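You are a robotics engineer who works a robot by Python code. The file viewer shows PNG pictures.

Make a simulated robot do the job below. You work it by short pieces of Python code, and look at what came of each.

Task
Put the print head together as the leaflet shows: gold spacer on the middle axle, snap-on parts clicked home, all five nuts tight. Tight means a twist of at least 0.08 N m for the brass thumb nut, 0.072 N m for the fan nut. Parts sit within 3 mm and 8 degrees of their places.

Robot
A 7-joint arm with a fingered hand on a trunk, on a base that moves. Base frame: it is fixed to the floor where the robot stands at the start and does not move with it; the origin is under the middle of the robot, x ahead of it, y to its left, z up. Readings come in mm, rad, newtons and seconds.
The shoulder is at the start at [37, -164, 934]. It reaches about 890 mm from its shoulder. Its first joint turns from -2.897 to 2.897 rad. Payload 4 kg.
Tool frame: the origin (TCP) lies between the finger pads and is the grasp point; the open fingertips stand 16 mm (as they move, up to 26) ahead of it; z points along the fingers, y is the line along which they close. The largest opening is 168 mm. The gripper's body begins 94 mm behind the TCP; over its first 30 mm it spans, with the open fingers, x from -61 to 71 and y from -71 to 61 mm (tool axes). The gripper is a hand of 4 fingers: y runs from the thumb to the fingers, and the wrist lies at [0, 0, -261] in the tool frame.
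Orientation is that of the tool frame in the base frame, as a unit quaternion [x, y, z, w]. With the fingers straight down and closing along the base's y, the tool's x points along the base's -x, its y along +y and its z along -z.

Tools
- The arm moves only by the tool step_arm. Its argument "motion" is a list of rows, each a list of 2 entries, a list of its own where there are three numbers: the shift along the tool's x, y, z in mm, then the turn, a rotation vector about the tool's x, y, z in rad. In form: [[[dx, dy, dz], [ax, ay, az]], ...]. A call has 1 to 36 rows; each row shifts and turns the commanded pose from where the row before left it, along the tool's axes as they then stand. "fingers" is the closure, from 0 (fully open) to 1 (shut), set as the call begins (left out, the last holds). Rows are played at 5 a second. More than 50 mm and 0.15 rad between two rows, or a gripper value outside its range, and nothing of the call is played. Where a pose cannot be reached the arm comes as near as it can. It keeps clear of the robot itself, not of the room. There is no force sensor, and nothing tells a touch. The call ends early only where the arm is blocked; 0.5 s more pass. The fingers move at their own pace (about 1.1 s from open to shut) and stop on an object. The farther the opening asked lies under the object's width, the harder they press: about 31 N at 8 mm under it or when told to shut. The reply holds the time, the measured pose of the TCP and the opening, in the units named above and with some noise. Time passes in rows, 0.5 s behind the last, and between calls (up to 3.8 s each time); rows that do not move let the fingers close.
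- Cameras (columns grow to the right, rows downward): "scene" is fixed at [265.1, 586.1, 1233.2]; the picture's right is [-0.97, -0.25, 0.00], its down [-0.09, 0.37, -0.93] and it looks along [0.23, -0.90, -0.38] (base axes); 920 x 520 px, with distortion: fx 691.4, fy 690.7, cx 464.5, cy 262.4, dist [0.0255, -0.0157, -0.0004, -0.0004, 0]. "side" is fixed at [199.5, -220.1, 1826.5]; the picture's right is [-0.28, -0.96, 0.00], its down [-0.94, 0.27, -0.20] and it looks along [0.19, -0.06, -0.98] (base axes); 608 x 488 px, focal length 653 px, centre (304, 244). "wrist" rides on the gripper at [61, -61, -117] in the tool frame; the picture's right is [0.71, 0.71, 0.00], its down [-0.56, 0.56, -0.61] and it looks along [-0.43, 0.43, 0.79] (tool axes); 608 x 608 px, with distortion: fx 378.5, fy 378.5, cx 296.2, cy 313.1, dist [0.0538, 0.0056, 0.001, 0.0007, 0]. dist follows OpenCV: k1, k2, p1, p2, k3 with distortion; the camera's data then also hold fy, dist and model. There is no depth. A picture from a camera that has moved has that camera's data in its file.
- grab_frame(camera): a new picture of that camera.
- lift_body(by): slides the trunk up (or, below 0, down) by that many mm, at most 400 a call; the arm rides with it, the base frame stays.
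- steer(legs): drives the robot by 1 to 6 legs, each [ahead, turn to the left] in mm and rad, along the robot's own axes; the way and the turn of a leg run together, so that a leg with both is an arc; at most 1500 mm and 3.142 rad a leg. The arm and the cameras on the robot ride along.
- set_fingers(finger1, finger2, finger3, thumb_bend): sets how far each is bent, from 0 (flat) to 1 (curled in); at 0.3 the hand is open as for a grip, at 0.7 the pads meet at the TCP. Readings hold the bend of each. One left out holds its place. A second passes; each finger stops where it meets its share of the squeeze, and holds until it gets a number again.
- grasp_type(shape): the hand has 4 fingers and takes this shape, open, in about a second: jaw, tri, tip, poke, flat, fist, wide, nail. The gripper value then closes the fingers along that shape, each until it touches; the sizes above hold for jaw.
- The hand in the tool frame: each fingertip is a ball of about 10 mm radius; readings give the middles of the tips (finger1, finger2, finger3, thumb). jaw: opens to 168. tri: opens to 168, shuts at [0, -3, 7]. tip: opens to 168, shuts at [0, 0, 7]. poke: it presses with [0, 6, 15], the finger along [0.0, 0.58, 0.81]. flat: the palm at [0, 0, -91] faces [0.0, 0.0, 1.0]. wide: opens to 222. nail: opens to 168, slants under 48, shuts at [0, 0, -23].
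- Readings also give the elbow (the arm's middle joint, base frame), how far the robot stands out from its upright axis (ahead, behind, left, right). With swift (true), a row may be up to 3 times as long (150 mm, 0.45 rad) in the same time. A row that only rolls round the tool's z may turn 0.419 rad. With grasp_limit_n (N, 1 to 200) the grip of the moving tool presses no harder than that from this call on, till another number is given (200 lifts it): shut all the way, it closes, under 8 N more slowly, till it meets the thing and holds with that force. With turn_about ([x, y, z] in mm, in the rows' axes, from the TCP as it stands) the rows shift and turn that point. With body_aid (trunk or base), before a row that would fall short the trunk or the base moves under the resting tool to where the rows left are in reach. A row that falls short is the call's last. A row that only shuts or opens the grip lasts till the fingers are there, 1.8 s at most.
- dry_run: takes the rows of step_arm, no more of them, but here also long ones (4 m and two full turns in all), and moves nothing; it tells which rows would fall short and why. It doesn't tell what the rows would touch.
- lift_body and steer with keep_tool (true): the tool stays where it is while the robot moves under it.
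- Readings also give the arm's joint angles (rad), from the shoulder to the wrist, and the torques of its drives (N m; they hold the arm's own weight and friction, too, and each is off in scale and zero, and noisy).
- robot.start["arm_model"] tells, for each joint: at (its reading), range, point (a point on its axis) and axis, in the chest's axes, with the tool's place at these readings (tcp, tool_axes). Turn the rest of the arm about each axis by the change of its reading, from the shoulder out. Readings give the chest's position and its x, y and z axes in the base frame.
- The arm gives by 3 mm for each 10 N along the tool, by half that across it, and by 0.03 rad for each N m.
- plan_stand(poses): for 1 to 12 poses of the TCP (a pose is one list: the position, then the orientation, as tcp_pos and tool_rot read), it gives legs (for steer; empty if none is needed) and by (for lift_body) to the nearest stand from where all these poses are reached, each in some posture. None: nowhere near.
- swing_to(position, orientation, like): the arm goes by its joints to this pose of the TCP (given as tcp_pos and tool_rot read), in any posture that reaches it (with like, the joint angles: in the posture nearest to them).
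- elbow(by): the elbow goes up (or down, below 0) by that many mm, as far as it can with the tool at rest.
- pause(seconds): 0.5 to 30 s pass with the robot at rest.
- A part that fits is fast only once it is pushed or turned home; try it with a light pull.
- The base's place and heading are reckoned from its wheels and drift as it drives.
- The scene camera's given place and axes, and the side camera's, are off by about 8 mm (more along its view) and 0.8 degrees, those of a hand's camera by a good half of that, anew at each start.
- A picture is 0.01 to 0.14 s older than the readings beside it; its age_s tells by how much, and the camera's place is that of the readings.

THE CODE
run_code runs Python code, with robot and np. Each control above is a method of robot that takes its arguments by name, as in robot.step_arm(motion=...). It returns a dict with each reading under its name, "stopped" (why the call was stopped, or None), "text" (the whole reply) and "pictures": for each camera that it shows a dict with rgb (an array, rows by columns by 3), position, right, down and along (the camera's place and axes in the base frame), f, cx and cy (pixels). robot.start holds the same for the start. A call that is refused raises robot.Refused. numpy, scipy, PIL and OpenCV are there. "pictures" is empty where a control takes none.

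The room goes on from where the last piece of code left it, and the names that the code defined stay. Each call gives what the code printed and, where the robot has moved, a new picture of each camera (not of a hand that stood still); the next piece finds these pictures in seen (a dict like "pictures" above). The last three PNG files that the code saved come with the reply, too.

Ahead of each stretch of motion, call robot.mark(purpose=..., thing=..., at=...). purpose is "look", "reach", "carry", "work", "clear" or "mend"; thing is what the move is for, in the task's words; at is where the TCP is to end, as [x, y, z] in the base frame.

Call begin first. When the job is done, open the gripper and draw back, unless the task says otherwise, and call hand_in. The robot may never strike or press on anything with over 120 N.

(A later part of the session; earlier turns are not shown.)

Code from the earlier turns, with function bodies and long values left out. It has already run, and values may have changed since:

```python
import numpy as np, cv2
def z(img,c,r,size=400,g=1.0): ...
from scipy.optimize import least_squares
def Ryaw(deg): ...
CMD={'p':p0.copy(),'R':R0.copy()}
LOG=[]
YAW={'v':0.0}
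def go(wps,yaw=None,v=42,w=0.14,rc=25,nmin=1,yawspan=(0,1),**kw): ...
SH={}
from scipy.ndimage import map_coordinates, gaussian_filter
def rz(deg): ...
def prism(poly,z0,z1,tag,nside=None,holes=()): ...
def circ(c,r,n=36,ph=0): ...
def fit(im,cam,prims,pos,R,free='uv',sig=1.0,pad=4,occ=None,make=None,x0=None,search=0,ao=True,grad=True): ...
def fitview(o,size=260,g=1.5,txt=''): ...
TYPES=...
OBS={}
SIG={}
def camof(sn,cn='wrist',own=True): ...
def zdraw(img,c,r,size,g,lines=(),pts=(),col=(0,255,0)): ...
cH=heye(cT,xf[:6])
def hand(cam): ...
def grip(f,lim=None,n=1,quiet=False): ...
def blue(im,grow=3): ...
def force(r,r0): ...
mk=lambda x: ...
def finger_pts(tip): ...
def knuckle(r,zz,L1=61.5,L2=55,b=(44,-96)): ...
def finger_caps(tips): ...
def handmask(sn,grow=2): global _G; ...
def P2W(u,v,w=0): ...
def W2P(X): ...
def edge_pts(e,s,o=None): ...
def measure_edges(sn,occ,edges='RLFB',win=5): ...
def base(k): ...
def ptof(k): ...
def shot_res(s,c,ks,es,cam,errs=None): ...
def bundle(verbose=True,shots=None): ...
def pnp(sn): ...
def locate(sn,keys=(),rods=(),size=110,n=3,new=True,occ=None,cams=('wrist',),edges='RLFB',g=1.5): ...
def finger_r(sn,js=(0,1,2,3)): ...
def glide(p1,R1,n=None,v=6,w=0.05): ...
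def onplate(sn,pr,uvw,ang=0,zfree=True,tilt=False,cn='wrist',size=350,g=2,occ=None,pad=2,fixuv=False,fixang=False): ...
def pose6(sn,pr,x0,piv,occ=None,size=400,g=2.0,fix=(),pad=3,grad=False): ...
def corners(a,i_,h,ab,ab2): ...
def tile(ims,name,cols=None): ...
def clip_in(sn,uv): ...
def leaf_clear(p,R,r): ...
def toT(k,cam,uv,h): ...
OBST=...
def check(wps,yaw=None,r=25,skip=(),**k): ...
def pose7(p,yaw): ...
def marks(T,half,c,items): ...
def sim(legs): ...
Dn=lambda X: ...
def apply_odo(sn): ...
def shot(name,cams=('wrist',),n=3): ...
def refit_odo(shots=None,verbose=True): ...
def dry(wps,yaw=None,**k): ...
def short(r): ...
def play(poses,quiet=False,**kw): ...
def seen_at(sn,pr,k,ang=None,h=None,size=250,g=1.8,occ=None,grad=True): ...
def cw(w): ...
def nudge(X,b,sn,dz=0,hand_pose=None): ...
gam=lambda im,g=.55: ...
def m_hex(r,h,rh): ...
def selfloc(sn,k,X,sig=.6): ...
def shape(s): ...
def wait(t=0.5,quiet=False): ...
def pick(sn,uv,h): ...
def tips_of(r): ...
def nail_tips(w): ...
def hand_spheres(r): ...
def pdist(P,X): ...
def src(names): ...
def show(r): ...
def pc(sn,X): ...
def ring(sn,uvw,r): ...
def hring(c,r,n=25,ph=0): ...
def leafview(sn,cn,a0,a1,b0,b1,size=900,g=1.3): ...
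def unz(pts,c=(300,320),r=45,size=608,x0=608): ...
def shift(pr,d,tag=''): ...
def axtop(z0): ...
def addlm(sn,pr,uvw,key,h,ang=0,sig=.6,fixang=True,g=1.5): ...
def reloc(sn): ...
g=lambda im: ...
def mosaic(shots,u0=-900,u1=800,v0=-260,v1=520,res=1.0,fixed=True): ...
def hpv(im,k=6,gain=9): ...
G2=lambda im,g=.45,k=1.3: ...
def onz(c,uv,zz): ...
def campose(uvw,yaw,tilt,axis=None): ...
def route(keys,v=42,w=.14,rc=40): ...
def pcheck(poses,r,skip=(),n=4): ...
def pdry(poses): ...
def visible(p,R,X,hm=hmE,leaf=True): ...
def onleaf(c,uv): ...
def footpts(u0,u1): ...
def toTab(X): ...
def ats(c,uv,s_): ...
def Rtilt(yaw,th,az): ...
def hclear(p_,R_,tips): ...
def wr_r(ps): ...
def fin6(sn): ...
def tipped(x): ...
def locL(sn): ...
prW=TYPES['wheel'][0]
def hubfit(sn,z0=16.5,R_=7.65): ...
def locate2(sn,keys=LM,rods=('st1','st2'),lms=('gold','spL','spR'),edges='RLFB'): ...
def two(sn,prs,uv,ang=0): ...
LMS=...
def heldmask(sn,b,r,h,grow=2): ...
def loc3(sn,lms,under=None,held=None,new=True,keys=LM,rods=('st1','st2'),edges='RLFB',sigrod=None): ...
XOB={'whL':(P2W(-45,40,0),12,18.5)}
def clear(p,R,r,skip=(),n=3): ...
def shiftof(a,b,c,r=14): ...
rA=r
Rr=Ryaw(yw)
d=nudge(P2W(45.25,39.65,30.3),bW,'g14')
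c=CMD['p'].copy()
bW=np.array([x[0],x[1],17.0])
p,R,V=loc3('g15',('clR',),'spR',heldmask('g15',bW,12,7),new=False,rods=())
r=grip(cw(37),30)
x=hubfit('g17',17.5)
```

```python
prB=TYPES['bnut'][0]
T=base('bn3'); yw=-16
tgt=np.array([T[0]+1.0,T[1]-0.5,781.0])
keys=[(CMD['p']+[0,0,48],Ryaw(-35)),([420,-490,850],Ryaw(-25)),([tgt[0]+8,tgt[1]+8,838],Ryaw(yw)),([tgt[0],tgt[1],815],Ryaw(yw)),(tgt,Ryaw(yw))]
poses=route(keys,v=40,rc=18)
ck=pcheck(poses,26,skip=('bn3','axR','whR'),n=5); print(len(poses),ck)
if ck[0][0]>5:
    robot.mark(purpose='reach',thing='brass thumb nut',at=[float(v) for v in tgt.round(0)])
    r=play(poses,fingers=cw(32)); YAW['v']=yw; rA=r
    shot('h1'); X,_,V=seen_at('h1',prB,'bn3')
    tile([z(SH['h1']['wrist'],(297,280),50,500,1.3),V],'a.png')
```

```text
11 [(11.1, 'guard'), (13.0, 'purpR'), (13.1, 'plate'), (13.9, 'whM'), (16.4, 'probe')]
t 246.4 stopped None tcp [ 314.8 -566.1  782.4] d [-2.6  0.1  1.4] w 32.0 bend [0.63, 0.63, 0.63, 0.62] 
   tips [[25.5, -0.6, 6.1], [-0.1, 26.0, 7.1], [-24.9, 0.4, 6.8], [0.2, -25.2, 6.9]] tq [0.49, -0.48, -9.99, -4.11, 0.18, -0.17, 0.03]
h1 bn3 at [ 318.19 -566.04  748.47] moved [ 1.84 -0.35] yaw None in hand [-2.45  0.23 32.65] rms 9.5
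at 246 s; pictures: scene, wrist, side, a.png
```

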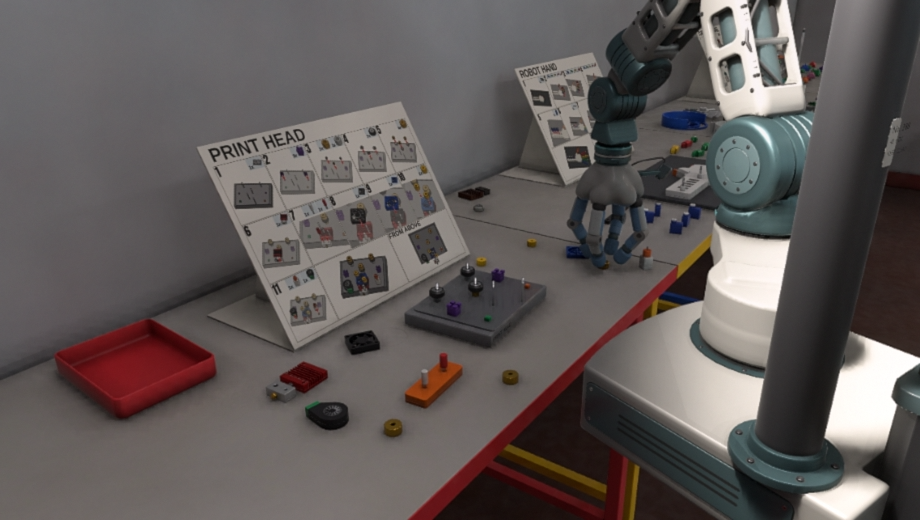

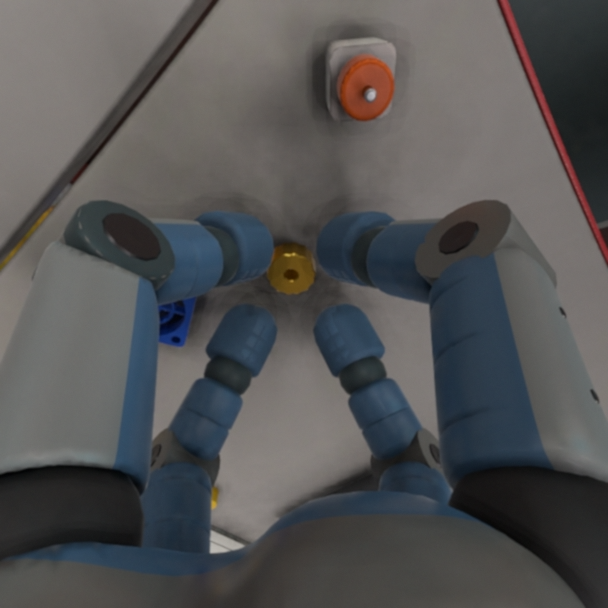

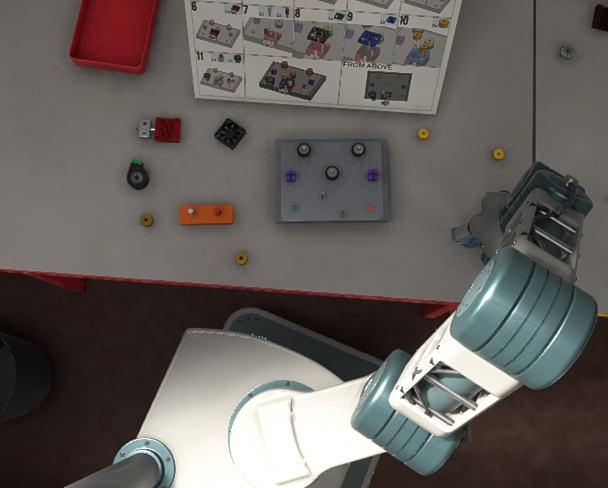

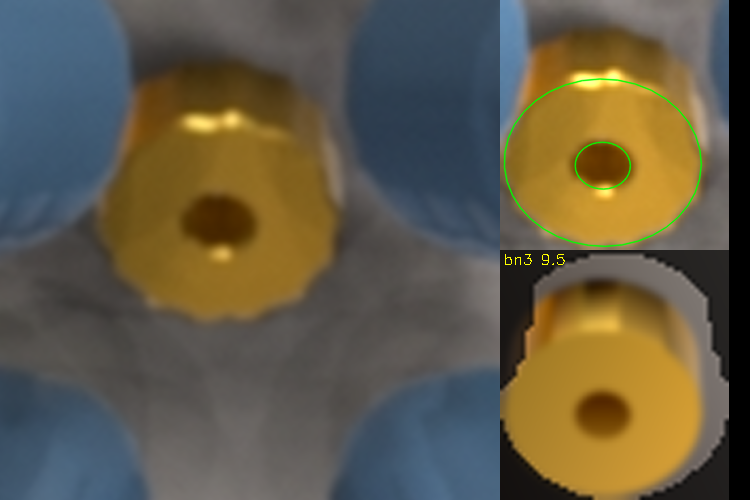

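```python
d=nudge(X,[-0.4,0.9,32.65],'h1'); print(d)
c=CMD['p']+[0.55*d[0],0.55*d[1],0]; c[2]=762.8
r=go([c],v=8,nmin=3); F=force(r,rA); print('F',F)
shot('h2'); X2,_,V=seen_at('h2',prB,'bn3')
if F[2]>3:
    c=c+[0,0,min(4,F[2]/3)]
    r=play([(c,Ryaw(yw))]*2,fingers=1.0,grasp_limit_n=5)
    robot.mark(purpose='carry',thing='brass thumb nut',at=[520,-405,820])
    r=go([c+[0,0,20]],v=5,nmin=4)
    shot('h3')
    tile([z(SH[s]['wrist'],(297,290),50,450,1.3) for s in ('h2','h3')],'a.png')
```

```text
[ 1.78 -1.22  0.01]
t 247.5 stopped None tcp [ 315.5 -566.2  767.4] d [-2.8  0.7  4.6] w 32.1 bend [0.63, 0.63, 0.63, 0.62] 
   tips [[25.5, -0.6, 6.1], [0.2, 25.2, 5.8], [-25.2, 0.0, 5.5], [0.2, -25.2, 6.9]] tq [0.78, 0.14, -8.09, -3.46, 0.1, -0.24, 0.0]
F [0.08 1.34 6.63]
h2 bn3 at [ 317.51 -565.2   748.47] moved [1.15 0.48] yaw None in hand [-0.93 -0.61 17.88] rms 8.8
t 248.4 stopped None tcp [ 314.3 -565.8  768. ] d [-4.   1.1  3. ] w 15.6 bend [0.66, 0.65, 0.65, 0.67] 
   tips [[17.7, -0.4, 6.4], [-0.3, 19.9, 6.7], [-18.6, 0.2, 6.7], [0.2, -17.0, 7.0]] tq [0.64, -0.23, -8.6, -3.0, 0.11, 0.04, -0.01]
t 249.9 stopped None tcp [ 314.7 -566.4  787. ] d [-3.6  0.5  2. ] w 17.5 bend [0.67, 0.66, 0.66, 0.66] 
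   tips [[17.5, 0.2, 6.3], [0.5, 19.4, 6.2], [-18.3, -0.2, 6.2], [0.5, -16.1, 5.4]] tq [0.76, 0.43, -9.33, -4.77, 0.03, -0.05, -0.03]
at 250 s; pictures: scene, wrist, side, a.png
```

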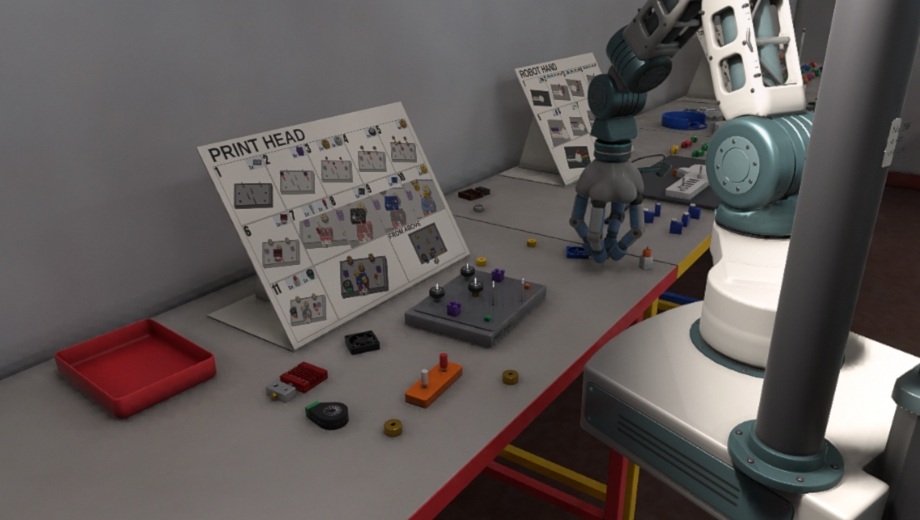

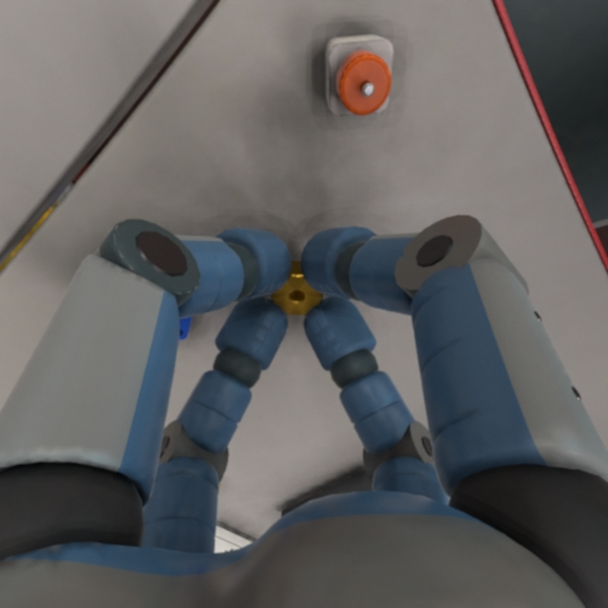

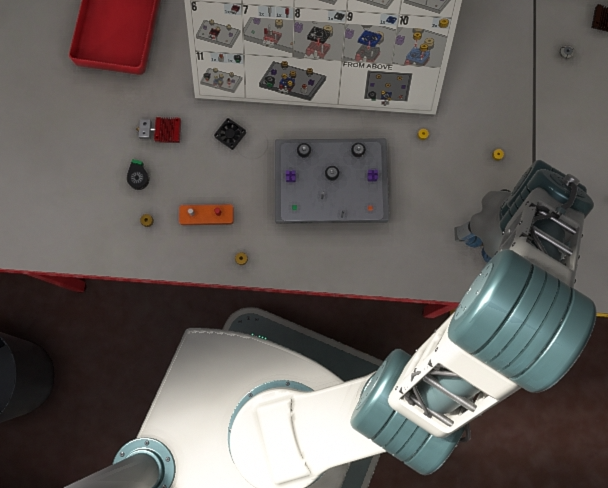

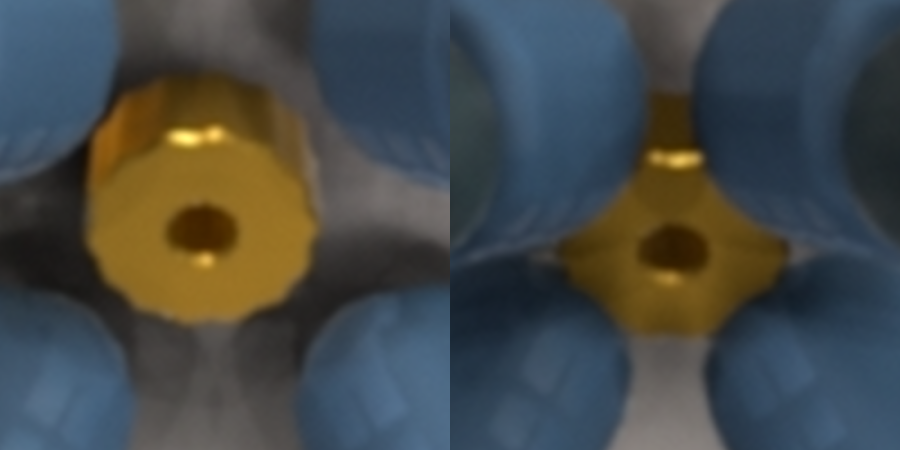

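```python
OBST.pop('bn3',None)
def holefit(sn,z0,h=10,c=(297,294),quiet=False,rr=(3,12)):
    "dark bore on the top face of a held nut -> centre in the hand for the base height z0"
    im=SH[sn]['wrist']['f32'][...,:2].mean(-1); G=gaussian_filter(im,2.0); y0,x0=int(c[1]),int(c[0]); W=G[y0-7:y0+8,x0-7:x0+8]; j=np.unravel_index(W.argmin(),W.shape); c=np.array([x0-7+j[1],y0-7+j[0]],float)
    for it in range(3):
        E=[]
        for a in np.linspace(0,2*np.pi,48,endpoint=False):
            dv=np.array([np.cos(a),.8*np.sin(a)]); rr_=np.arange(*rr,.1); pr_=map_coordinates(im,[c[1]+rr_*dv[1],c[0]+rr_*dv[0]],order=1); gq=np.gradient(gaussian_filter(pr_,4)); E.append(c+rr_[gq.argmax()]*dv)
        E=np.array(E); c=E.mean(0)
    D=np.array([cH.ray(e) for e in E]); zz=z0-h; P=cH.t+D*((zz-cH.t[2])/D[:,2])[:,None]
    so=least_squares(lambda x:np.linalg.norm(P[:,:2]-x[:2],axis=1)-x[2],[0,0,3],loss='cauchy',f_scale=.1)
    if not quiet: print(sn,'bore px',cH.proj(np.r_[so.x[:2],zz]).round(2),'xy,r',so.x,'mad %.2f'%np.median(abs(so.fun)))
    return np.r_[so.x[:2],z0]
holefit('h2',17.9,c=(294,290)); holefit('h3',17.9)
VV=[]
for s in ('h1','h2'):
    im=SH[s]['wrist']; cam=camof(s); b=base('bn3')
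    mk=lambda x:([prism(circ((0,0),x[2],36),0,x[3],'c',3,holes=[circ((0,0),x[4],24)])],[x[0],x[1],b[2]],rz(0))
    X0=X if s=='h1' else X2; xs=[X0[0],X0[1],10,10,2.9]
    o=fit(im,cam,*mk(xs),make=mk,x0=(xs,[.15,.15,.1,.15,.1]),ao=False,occ=blue(im,1),pad=3,grad=True); print(s,o['x'],o['rms']); VV.append(fitview(o,300,1.3,s))
for nm,c in (('a',(278,275)),('b',(314,275)),('c',(277,306)),('d',(316,306))): print(nm,shiftof('f7','h3',c).round(2))
tile(VV,'a.png')
```

```text
h2 bore px [291.9  291.83] xy,r [-1.07 -0.42  3.09] mad 0.06
h3 bore px [296.81 296.17] xy,r [-1.19  2.48  3.03] mad 0.11
h1 [ 318.21 -566.14   10.31    9.46    2.82] 10.345268187819073
h2 [ 317.35 -565.25   10.11   10.26    2.86] 9.386886590862147
a [3.54 2.62]
b [-2.42  4.56]
c [-0.08  1.36]
d [-1.83  0.92]
at 250 s; pictures: a.png
```

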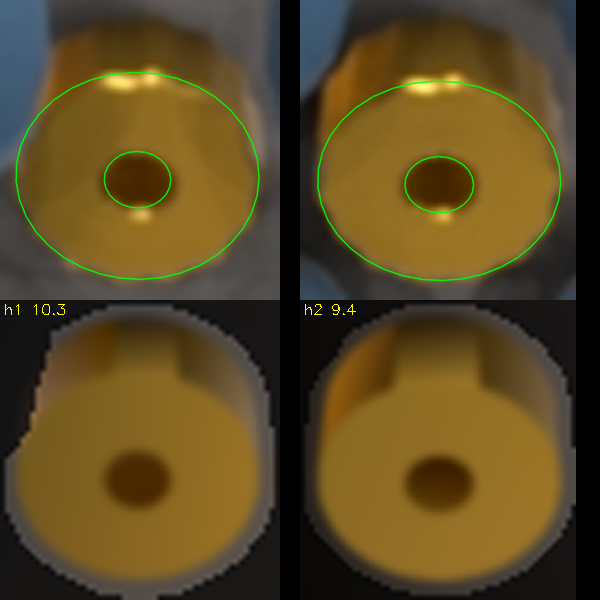

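```python
print([j['range'] for j in robot.start['arm_model']['joints']] if 'joints' in robot.start['arm_model'] else robot.start['arm_model'])
def yawof(R): return np.degrees(np.arctan2(-R[0,1],R[1,1]))
rows=[]
for s in SH:
    if 'wrist' not in SH[s] or 'log' not in SH[s]: continue
    if not any(k[0]==s and k[1]=='wrist' for k in OBS): continue
    try: p,R=hand(camof(s))
    except Exception as e: continue
    c,Rc=SH[s]['log']['cmd']; q=W2P(p)
    if abs(q[0])<100 and abs(q[1])<90 and q[2]<70 and SH[s]['log']['r']['time_s']>60:
        rows.append((s,yawof(Rc),*(p-c),*(1e3*R[:2,2]),yawof(R)-yawof(Rc),*(p-np.array(SH[s]['log']['r']['tcp_pos']))))
for r_ in sorted(rows,key=lambda a:a[1]): print(r_[0],np.round(r_[1:],1))
```

```text
{'at': [1.7078, -0.5044, -0.06178, 1.63258, -0.45344, 1.57062, -2.32059], 'range': [[-2.86234, 2.86234], [-2.35619, 2.35619], [-1.46608, 2.05949], [0.03491, 2.56563], [-1.46608, 1.46608], [-2.00713, 2.00713], [-3.00197, 3.00197]], 'point': [[60.0, 0.1, -159.7], [37.4, -164.4, -79.7], [37.4, -164.4, 0.1], [44.5, -182.7, 264.1], [120.4, -380.1, 300.0], [175.2, -431.2, 300.0], [175.2, -431.2, 230.0]], 'axis': [[0.0, -0.0001, -1.0], [0.0, -0.0001, -1.0], [0.9333, 0.3592, -0.0001], [0.9333, 0.3592, -0.0001], [-0.0001, -0.0001, -1.0], [0.6816, 0.7318, -0.0001], [0.0, -0.0001, -1.0]], 'slides': [False, False, False, False, False, False, False], 'tcp': [175.2, -431.2, 39.2], 'tool_axes': [[-1.0, 0.0002, 0.0], [0.0002, 1.0, -0.0001], [0.0, -0.0001, -1.0]]}
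d11 [-128.     1.7    2.3   -3.3   -2.9    1.1   -0.2   -0.5    3.    -3.2]
d12 [-128.     0.6    2.2   -3.3   -3.8   -1.6   -0.2    0.5    3.4   -1.8]
d13 [-128.     0.4    1.2   -3.3   -1.8    0.    -0.2    0.7    3.    -1.7]
d14 [-128.     1.     1.1   -3.1   -2.    -2.7   -0.2    1.     3.3   -1.7]
d15 [-128.     0.6    1.4   -2.9   -2.5   -2.1   -0.3    0.6    3.4   -1.2]
g12 [-35.   -1.6   1.3  -2.3  -6.4  -5.9  -0.3   0.1   3.2  -2.3]
g13 [-35.   -1.    1.3  -1.4  -6.4  -8.3  -0.3   0.1   2.1  -2. ]
g14 [-35.   -1.8   1.5  -0.1  -5.5  -9.   -0.2   0.6   2.9  -0.9]
g15 [-35.   -1.4   1.3  -2.3  -6.5  -7.5  -0.3   0.    1.9  -2. ]
d1 [-28.    0.1   1.3  -4.   -5.7  -1.9  -0.3  -0.9   1.8  -1.5]
d2 [-28.   -0.1   1.1  -1.9  -4.5  -1.5  -0.3   1.1   1.6  -2.5]
d3 [-28.    0.1   1.   -2.9  -3.9  -2.7  -0.3   0.3   2.3  -1.8]
d4 [-28.   -0.4   0.3  -3.8  -4.   -3.7  -0.2   0.2   0.5  -2.2]
d5 [-28.   -0.4  -0.2  -2.8  -3.3  -1.3  -0.3   0.3   0.5  -1.3]
b7 [-15.7   0.6   1.   -2.3  -3.4  -0.5  -0.3   0.2   3.8  -1.9]
b8 [-15.7   0.1   0.3  -2.7  -1.6   0.2  -0.1  -0.2   2.   -1.2]
b9 [-15.7  -0.1   0.8   7.1  -0.9   1.3  -0.1   0.5   2.9  -2.7]
b10 [-15.7   0.1   0.7  -5.6  -5.5  -1.1  -0.2   0.9   2.   -1.4]
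b6 [-15.7  -0.1   1.   -3.5  -2.   -0.6  -0.1  -0.    2.5  -0.3]
f6 [ 2.   0.4 -1.5 -2.4 -7.6 -7.6 -0.3  0.7  2.6 -1.9]
f7 [ 2.  -0.4  0.5 -1.9 -7.9 -9.9 -0.2  0.8  2.6 -0.9]
f8 [ 2.  -0.7  1.1  0.6 -3.8 -9.4 -0.2 -0.5  3.3 -1.9]
f9 [ 2.  -1.3  1.7  1.  -2.8 -8.2 -0.2  1.   2.8 -2.2]
f10 [ 2.  -1.5  0.6 -3.  -7.4 -8.5 -0.2  0.2  2.2 -1.3]
f12 [ 2.  -1.7  1.  -1.7 -6.  -8.2 -0.1 -0.6  2.  -1.6]
g4 [ 5.  -1.6  0.  -1.9 -8.3 -7.3 -0.4  0.4  2.1  0. ]
g5 [ 5.  -1.2  0.4 -2.6 -7.9 -6.6 -0.4 -0.8  3.8 -1.8]
g6 [ 5.  -0.9  0.9 -2.3 -7.9 -7.2 -0.4  0.8  2.  -2. ]
g7 [ 5.  -1.4  0.6 -2.1 -6.4 -9.5 -0.4  1.1  2.4 -0.7]
g8 [ 5.  -1.3  0.6 -2.1 -6.5 -9.  -0.4  1.2  2.4 -0.5]
e22 [31.  -1.4  2.5 -1.6 -4.2 -4.2 -0.3 -0.1  3.3 -2. ]
e23 [31.  -1.3  1.2 -1.7 -6.3 -5.1 -0.4 -0.1  2.8 -2.5]
e24 [31.  -1.   2.1 -1.3 -5.7 -4.4 -0.3  0.7  3.1 -2. ]
e25 [31.  -1.3  1.9 -2.  -5.1 -4.2 -0.4  0.4  3.4 -3.2]
e26 [31.  -1.5  1.6 -1.8 -4.9 -4.3 -0.4  0.2  3.3 -3. ]
at 250 s; pictures: none, as the robot has not moved
```

```python
bN=holefit('h3',17.3)
yw=60; Tm=P2W(45.25,39.65,33); tgt=Tm-Ryaw(yw)@bN-np.array([-0.3,1.8,-2.0])
keys=[(CMD['p']+[3,3,45],Ryaw(-16)),([420,-485,852],Ryaw(22)),(tgt+[-12,-8,24],Ryaw(yw)),(tgt+[0,0,12],Ryaw(yw)),(tgt,Ryaw(yw))]
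poses=route(keys,v=33,w=.145,rc=16); print(tgt,len(poses),pcheck(poses,19,skip=('axR',),n=5))
r=play(poses); YAW['v']=yw; rA=r; print(r['joint angles'],r['joints allow a turn about the tool\'s z of'])
shot('h4'); bN=holefit('h4',17.3)
p,R,V=loc3('h4',('whM','whL','clR'),'whR',heldmask('h4',bN,10.5,10),new=False,rods=())
print('nudge',nudge(P2W(45.25,39.65,31.5),bN,'h4'))
tile([z(SH['h4']['wrist'],(297,280),60,500,1.5)]+V,'a.png')
```

```text
h3 bore px [296.81 296.17] xy,r [-0.88  2.17  3.01] mad 0.11
[ 521.73 -408.73  825.3 ] 14 [(13.7, 'whR'), (19.4, 'guard'), (22.6, 'probe'), (24.0, 'purpR'), (30.5, 'whM')]
t 253.2 stopped None tcp [ 520.9 -410.5  824.4] d [-0.8 -1.8 -0.9] w 17.8 bend [0.67, 0.66, 0.66, 0.66] 
   tips [[17.5, 0.2, 6.3], [0.5, 19.4, 6.2], [-18.3, -0.2, 6.2], [0.5, -16.1, 5.4]] tq [1.02, -0.15, -10.9, -5.16, -0.03, -0.2, -0.02]
[0.541, -0.972, 0.328, 1.97, 0.009, 0.843, -2.868] [6.283, -0.175]
h4 bore px [296.66 295.58] xy,r [-0.72  1.92  3.01] mad 0.04
h4 hand [ 520.3  -408.24  824.14] off [-1.43  0.49 -1.16] tilt [-1. -7.] {'green': [-0.3, -0.0], 'axR@12': [-0.4, -1.9]}
nudge [ 1.01  1.68 -2.33]
at 253 s; pictures: scene, wrist, side, a.png
```

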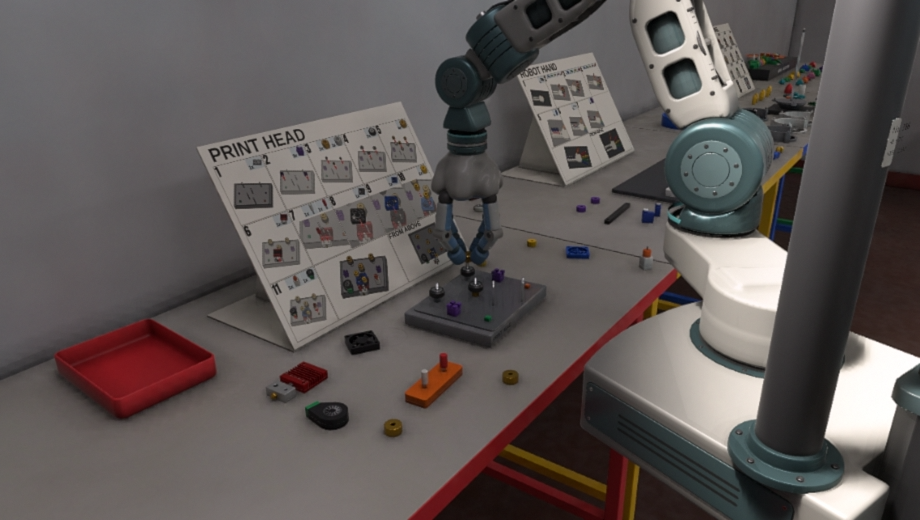

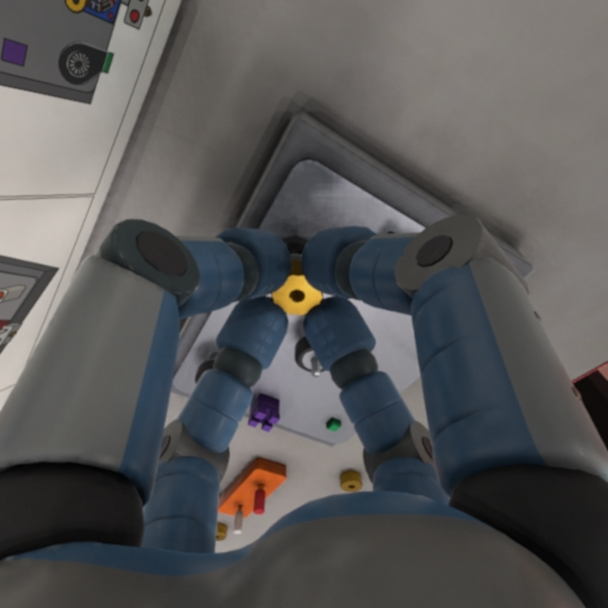

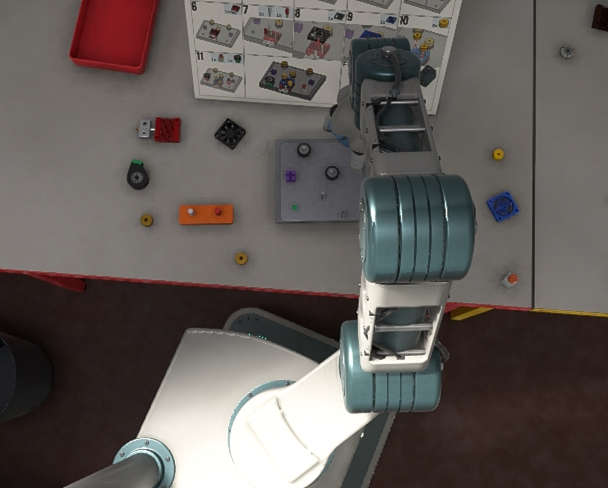

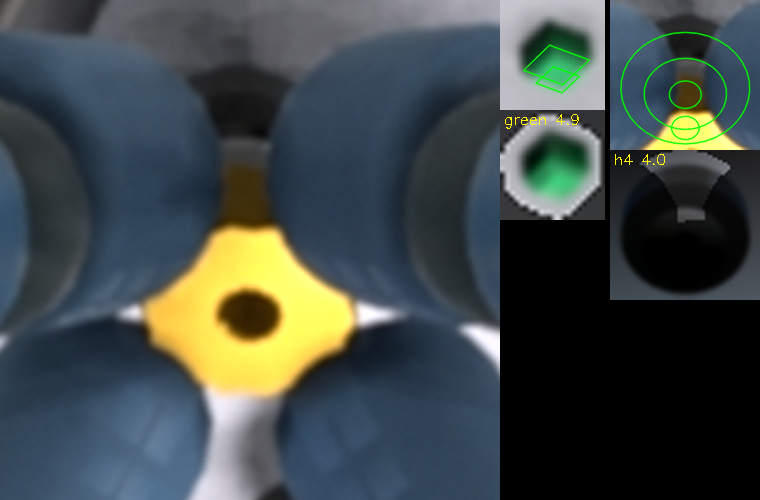

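```python
def dropobs(sn,pref):
    for k in list(OBS):
        if k[0]==sn and k[2].startswith(pref): OBS.pop(k); SIG.pop(k,None)
dropobs('h4','axR')
p,R,V=loc3('h4',('clL',),None,None,new=False,rods=())
d=nudge(P2W(45.25,39.65,31.3),bN,'h4'); print('nudge',d)
r=go([CMD['p']+[d[0]*.7,d[1]*.65,d[2]]],v=3,nmin=2)
shot('h5'); bN=holefit('h5',17.3)
p,R,V=loc3('h5',('clL',),None,None,new=False,rods=())
print('nudge',nudge(P2W(45.25,39.65,30.3),bN,'h5'),'F',force(r,rA))
im=SH['h5']['wrist']
tile([zdraw(im,(297,280),50,500,1.5,[ring('h5',(45.25,39.65,18.5),7.5),ring('h5',(45.25,39.65,17),11.8),hring(bN,10)]),zdraw(im,(314,358),25,300,1.5,[ring('h5',(.2,-.35,18.5),7.5),ring('h5',(.2,-.35,30),2.4)])]+V,'a.png')
```

```text
h4 hand [ 520.23 -408.21  824.17] off [-1.5   0.52 -1.13] tilt [-1. -7.] {'green': [-0.4, -0.1], 'purpL': [0.2, 0.4]}
nudge [ 1.08  1.65 -2.56]
t 253.8 stopped None tcp [ 521.3 -408.7  822.7] d [-1.2 -1.  -0. ] w 17.8 bend [0.67, 0.66, 0.66, 0.66] 
   tips [[17.5, 0.2, 6.3], [0.5, 19.4, 6.2], [-18.3, -0.2, 6.2], [0.5, -16.1, 5.4]] tq [0.32, 0.35, -11.22, -5.6, 0.06, -0.13, -0.03]
h5 bore px [296.66 295.66] xy,r [-0.75  1.94  3.03] mad 0.04
h5 hand [ 521.71 -406.72  820.96] off [-0.77  0.93 -1.77] tilt [-1. -7.] {'green': [-0.6, -0.2], 'purpL': [0.0, 0.0]}
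nudge [-0.4   0.13 -0.35] F [-0.78  0.03 -0.49]
at 254 s; pictures: scene, wrist, side, a.png
```

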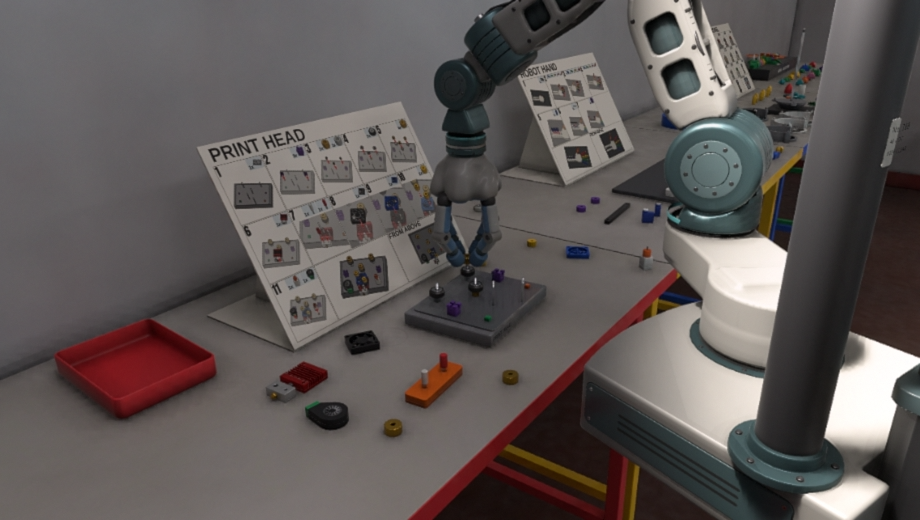

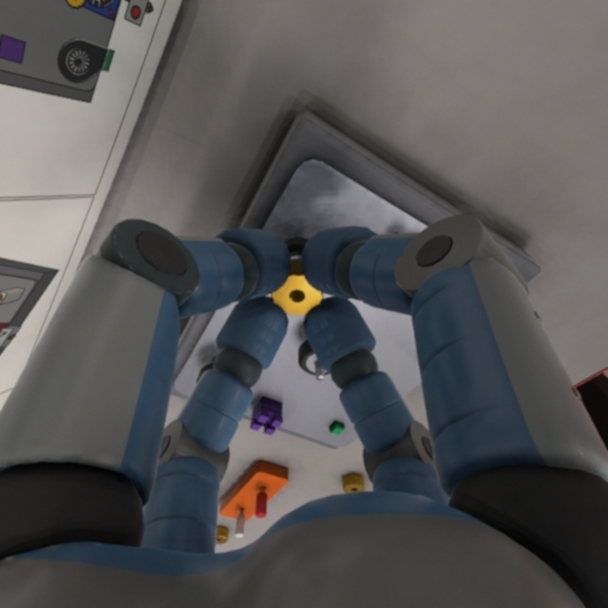

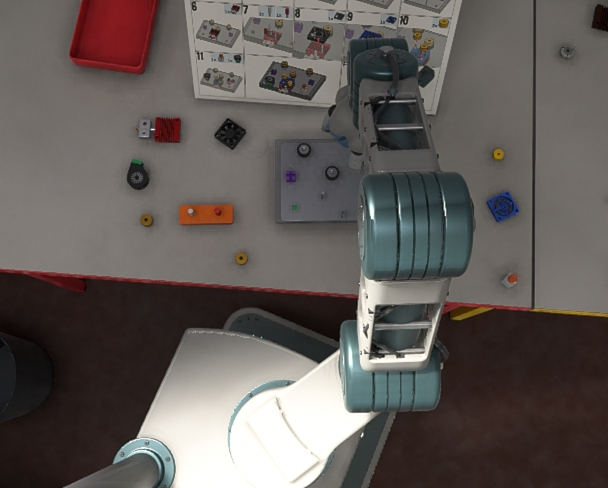

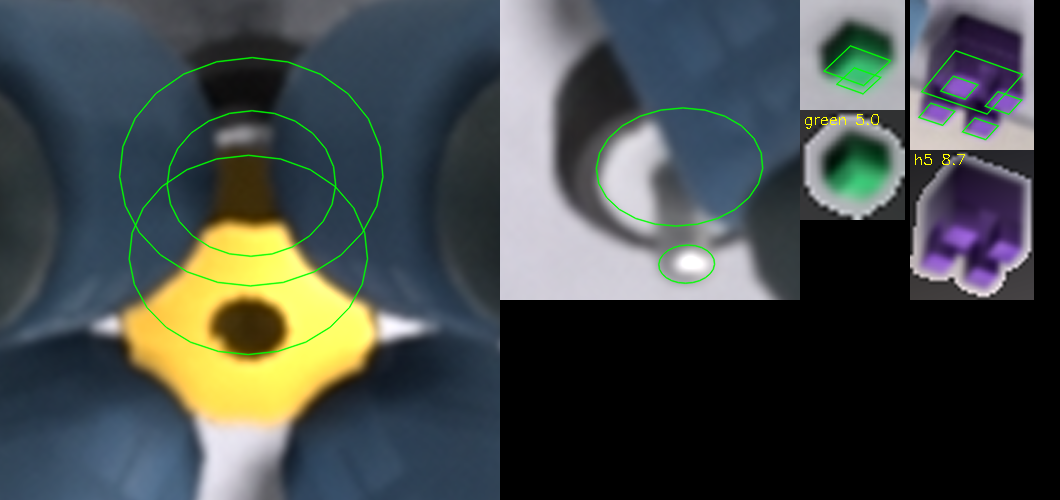

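```python
c=CMD['p']+[-0.1,0.05,0]; Rr=Ryaw(yw)
r=play([(c+[0,0,-1],Rr),(c+[0,0,-2.5],Rr),(c+[0,0,-4],Rr)])
shot('h6'); bN=holefit('h6',17.3)
p,R,V=loc3('h6',('clL',),None,None,new=False,rods=())
print('base',W2P(p+R@bN),'F',force(r,rA))
tile([z(SH['h6']['wrist'],(297,280),50,500,1.5)],'a.png')
```

```text
t 254.8 stopped None tcp [ 521.3 -407.8  818.3] d [-1.1 -0.2 -0.4] w 17.8 bend [0.67, 0.66, 0.66, 0.66] 
   tips [[17.5, 0.2, 6.3], [0.5, 19.4, 6.2], [-18.3, -0.2, 6.2], [0.5, -16.1, 5.4]] tq [0.78, 0.04, -10.97, -5.1, 0.24, -0.3, -0.01]
h6 bore px [296.62 295.71] xy,r [-0.78  1.95  3.05] mad 0.03
h6 hand [ 521.69 -406.34  816.78] off [-0.69  1.27 -1.96] tilt [ 0. -5.] {'green': [-0.5, -0.1], 'purpL': [0.3, 0.1]}
base [44.83 39.96 26.47] F [-0.25  0.19  0.21]
at 255 s; pictures: scene, wrist, side, a.png
```

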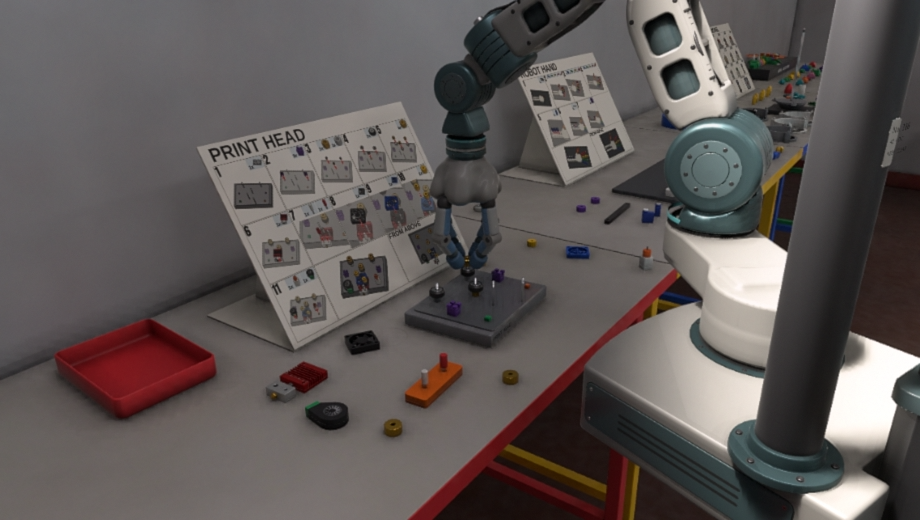

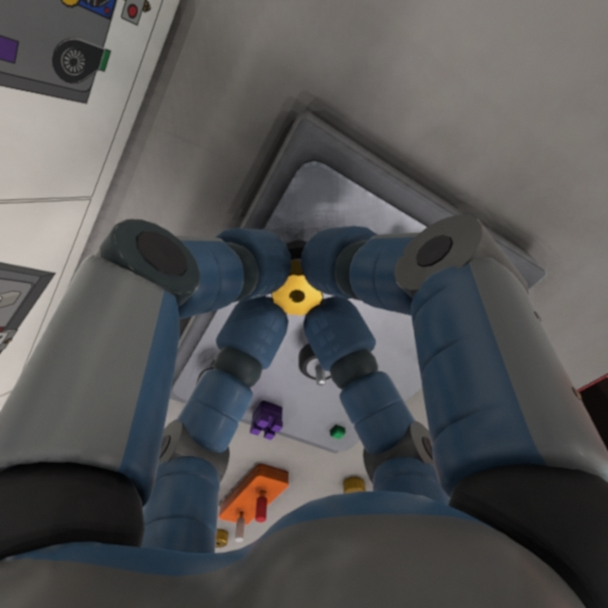

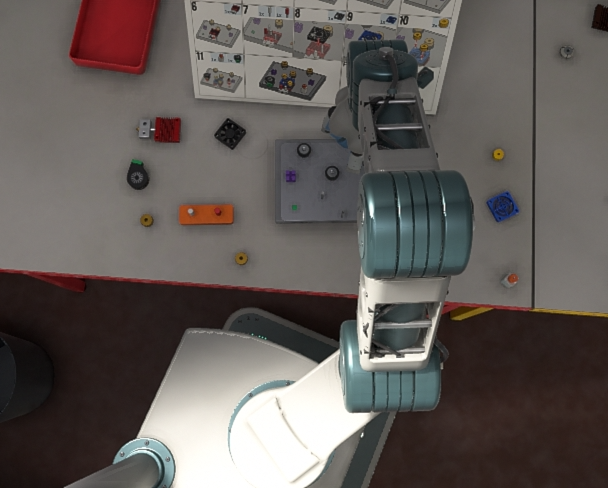

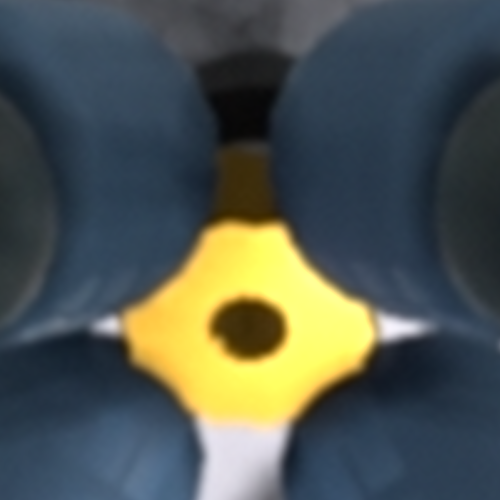

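```python
c=CMD['p']+[-0.2,-0.2,0]
r=play([(c+[0,0,-1.5],Rr),(c+[0,0,-3.5],Rr),(c+[0,0,-5],Rr)])
shot('h7'); bN=holefit('h7',17.3)
p,R,V=loc3('h7',('clL',),None,None,new=False,rods=())
print('base',W2P(p+R@bN),'F',force(r,rA))
tile([z(SH['h7']['wrist'],(297,280),50,500,1.5)],'a.png')
```

```text
t 255.6 stopped None tcp [ 520.2 -408.6  815.6] d [-2.  -0.8  1.9] w 15.7 bend [0.67, 0.66, 0.66, 0.67] 
   tips [[17.5, 0.2, 6.3], [0.5, 19.4, 6.2], [-18.3, -0.2, 6.2], [-0.1, -15.9, 7.0]] tq [2.09, 1.5, -9.06, -4.13, 0.65, 0.0, -0.03]
h7 bore px [297.16 296.52] xy,r [-0.91  2.39  3.05] mad 0.05
h7 hand [ 521.4  -406.01  814.  ] off [-0.78  1.8   0.27] tilt [ 2. -6.] {'green': [-0.7, -0.3], 'purpL': [0.1, -0.0]}
base [44.37 39.24 23.69] F [0.55 3.15 5.15]
at 256 s; pictures: scene, wrist, side, a.png
```

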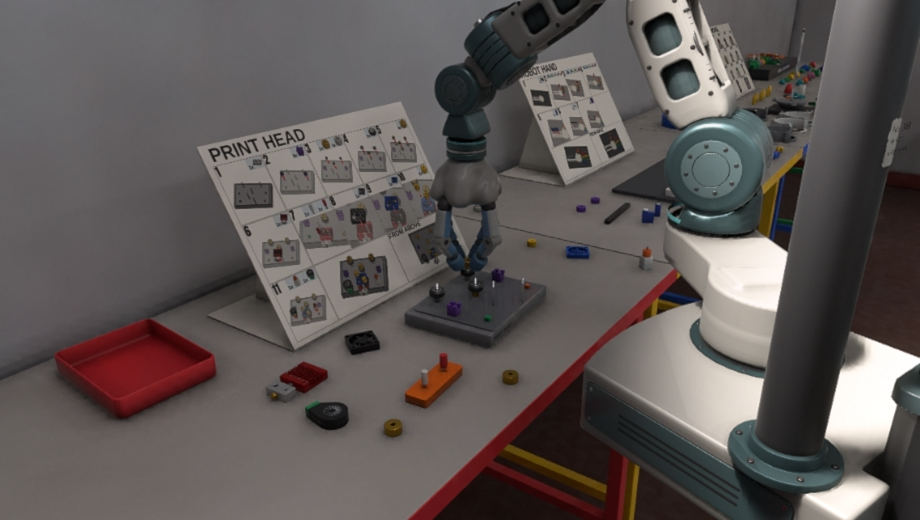

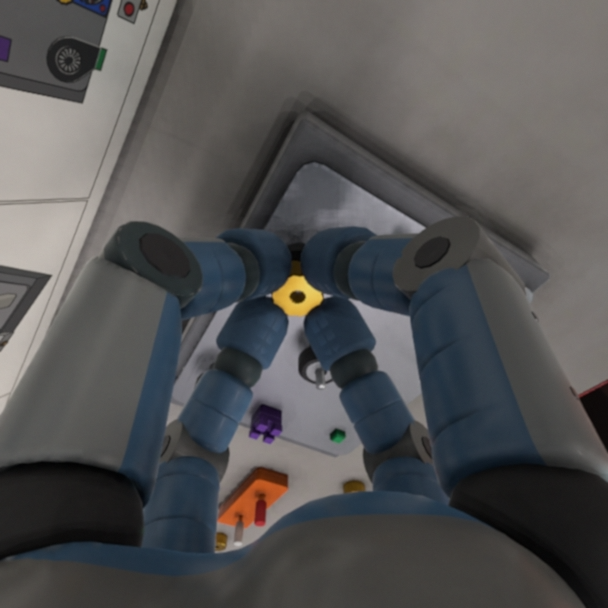

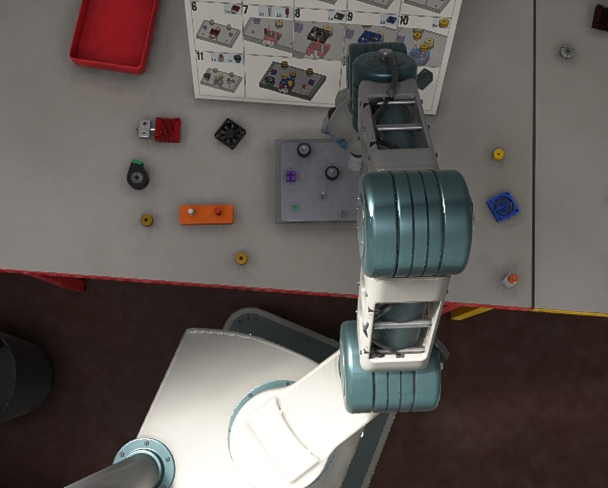

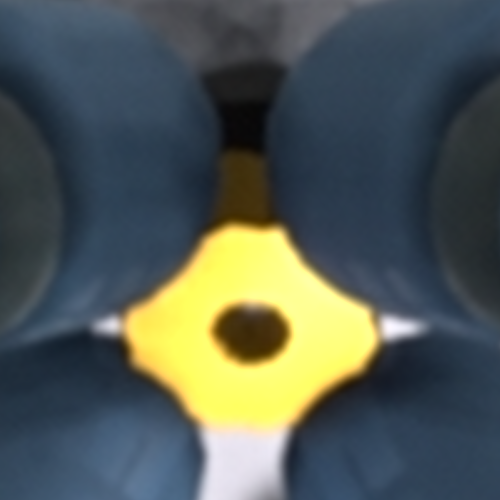

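```python
def twist(deg,b,dz=0,step=0.40,ease=True,quiet=False,**kw):
    "turn clockwise (deg>0) about the point b of the hand, sinking by dz"
    tot=np.radians(deg); ab=[float(b[0]),float(b[1]),0.0]
    def rowsfor(step,withz):
        n=1
        while True:
            sp=np.minimum(1,np.minimum(np.arange(1,n+1)/2.0,np.arange(n,0,-1)/2.0)) if ease else np.ones(n); f=sp/sp.sum()
            if abs(tot)*f.max()<=step: break
            n+=1
        return [[[0.,0.,float(dz*a) if withz else 0.],[0.,0.,float(tot*a)]] for a in f]
    err=None
    for st,wz in ((step,True),(step,False),(0.145,True)):
        rows=rowsfor(st,wz)
        if not wz and dz: rows=[[[0.,0.,float(dz)],[0.,0.,0.]]]+rows
        if len(rows)>36: raise RuntimeError('too many rows; '+str(err))
        try: r=robot.step_arm(motion=rows,turn_about=ab,**kw); break
        except robot.Refused as e: err=e; print('refused',st,wz,str(e)[:200])
    else: raise RuntimeError(err)
    C=CMD['p']+CMD['R']@np.array(ab); YAW['v']-=deg; CMD['R']=Ryaw(YAW['v']); CMD['p']=C-CMD['R']@np.array(ab)-[0,0,dz]
    LOG.append({'cmd':(CMD['p'].copy(),CMD['R'].copy()),'r':{k:v for k,v in r.items() if k!='pictures'}})
    if not quiet or short(r): print(len(rows),'rows, yaw',YAW['v'],'q7',r['joint angles'][6]); show(r)
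    if short(r): raise RuntimeError('fell short')
    return r
robot.mark(purpose='work',thing='brass thumb nut',at=[520,-405,812])
bT=np.array([-0.7,2.0,0])
r=twist(170,bT,dz=0.5)
shot('h8'); bN=holefit('h8',16.7)
p,R,V=loc3('h8',('clL','clR','whM','whL'),None,None,new=False,rods=())
print('base',W2P(p+R@bN),'F',force(r,rA))
tile([z(SH['h8']['wrist'],(297,280),50,500,1.5)]+V,'a.png')
```

```text
9 rows, yaw -110 q7 0.01
t 257.9 stopped None tcp [ 518.5 -407.   814.6] d [-0.7 -2.1  1.4] w 16.1 bend [0.67, 0.66, 0.66, 0.67] 
   tips [[17.5, 0.2, 6.3], [0.5, 19.4, 6.2], [-18.3, -0.2, 6.2], [-0.1, -15.9, 7.0]] tq [-0.07, 0.09, -7.66, -3.37, -0.17, -0.01, 0.04]
h8 bore px [297.13 296.29] xy,r [-0.53  1.99  2.71] mad 0.11
h8 hand [ 518.27 -403.86  812.99] off [-0.89  0.99 -0.25] tilt [  0. -11.] {'orange': [-0.8, 0.8], 'axM@12': [1.1, -1.3], 'axL@12': [-0.7, 3.0]}
base [45.4  39.65 23.3 ] F [-1.06 -0.79 10.21]
at 258 s; pictures: scene, wrist, side, a.png
```

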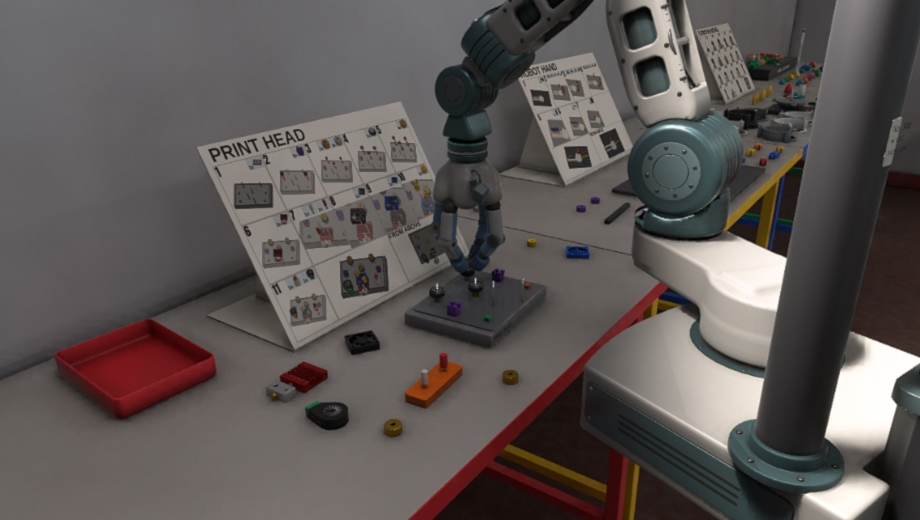

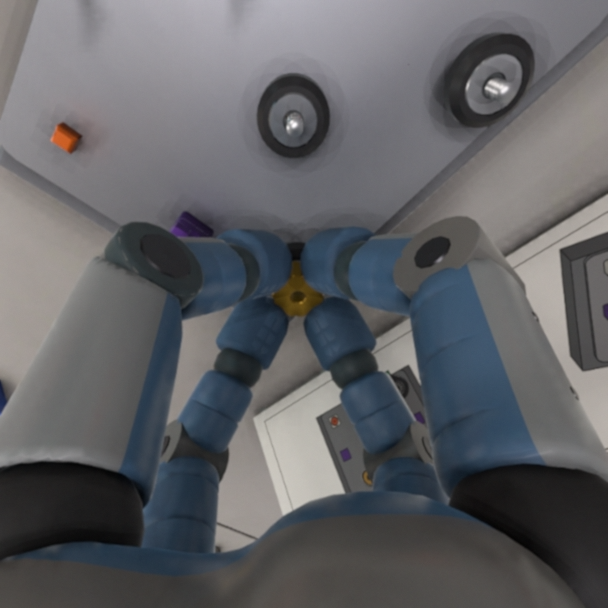

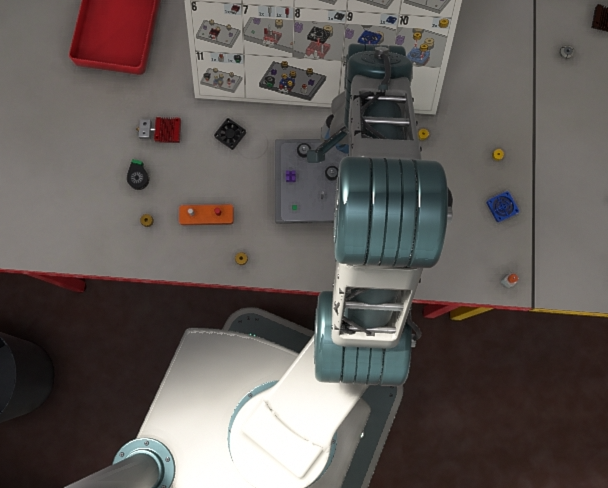

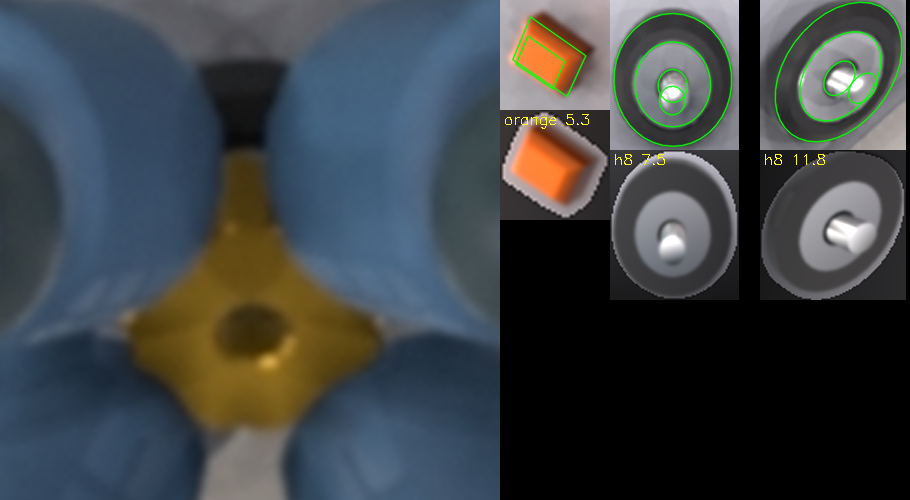

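```python
r=twist(165,bT,dz=0.8)
shot('h9'); bN=holefit('h9',16.7)
p,R,V=loc3('h9',('clL','clR'),None,None,new=False,rods=())
print('base',W2P(p+R@bN),'F',force(r,rA))
tile([z(SH[s]['wrist'],(297,285),40,400,1.5) for s in ('h7','h8','h9')]+V,'a.png')
```

```text
9 rows, yaw -275 q7 2.686
t 260.2 stopped None tcp [ 521.5 -406.7  813.1] d [-1.2  0.4  0.7] w 16.3 bend [0.67, 0.66, 0.66, 0.67] 
   tips [[17.5, 0.2, 6.3], [0.5, 19.4, 6.2], [-18.3, -0.2, 6.2], [-0.1, -15.9, 7.0]] tq [1.17, 0.64, -7.34, -4.0, 0.71, -0.28, 0.01]
h9 bore px [297.02 297.48] xy,r [-0.97  2.37  3.1 ] mad 0.06
h9 hand [ 521.41 -405.2   811.81] off [-1.32  1.87 -0.62] tilt [ 1. -4.] {'green': [-0.9, 0.2], 'purpL': [-0.0, 0.0]}
base [44.53 38.57 22.1 ] F [-1.33  2.37 12.14]
at 260 s; pictures: scene, wrist, side, a.png
```

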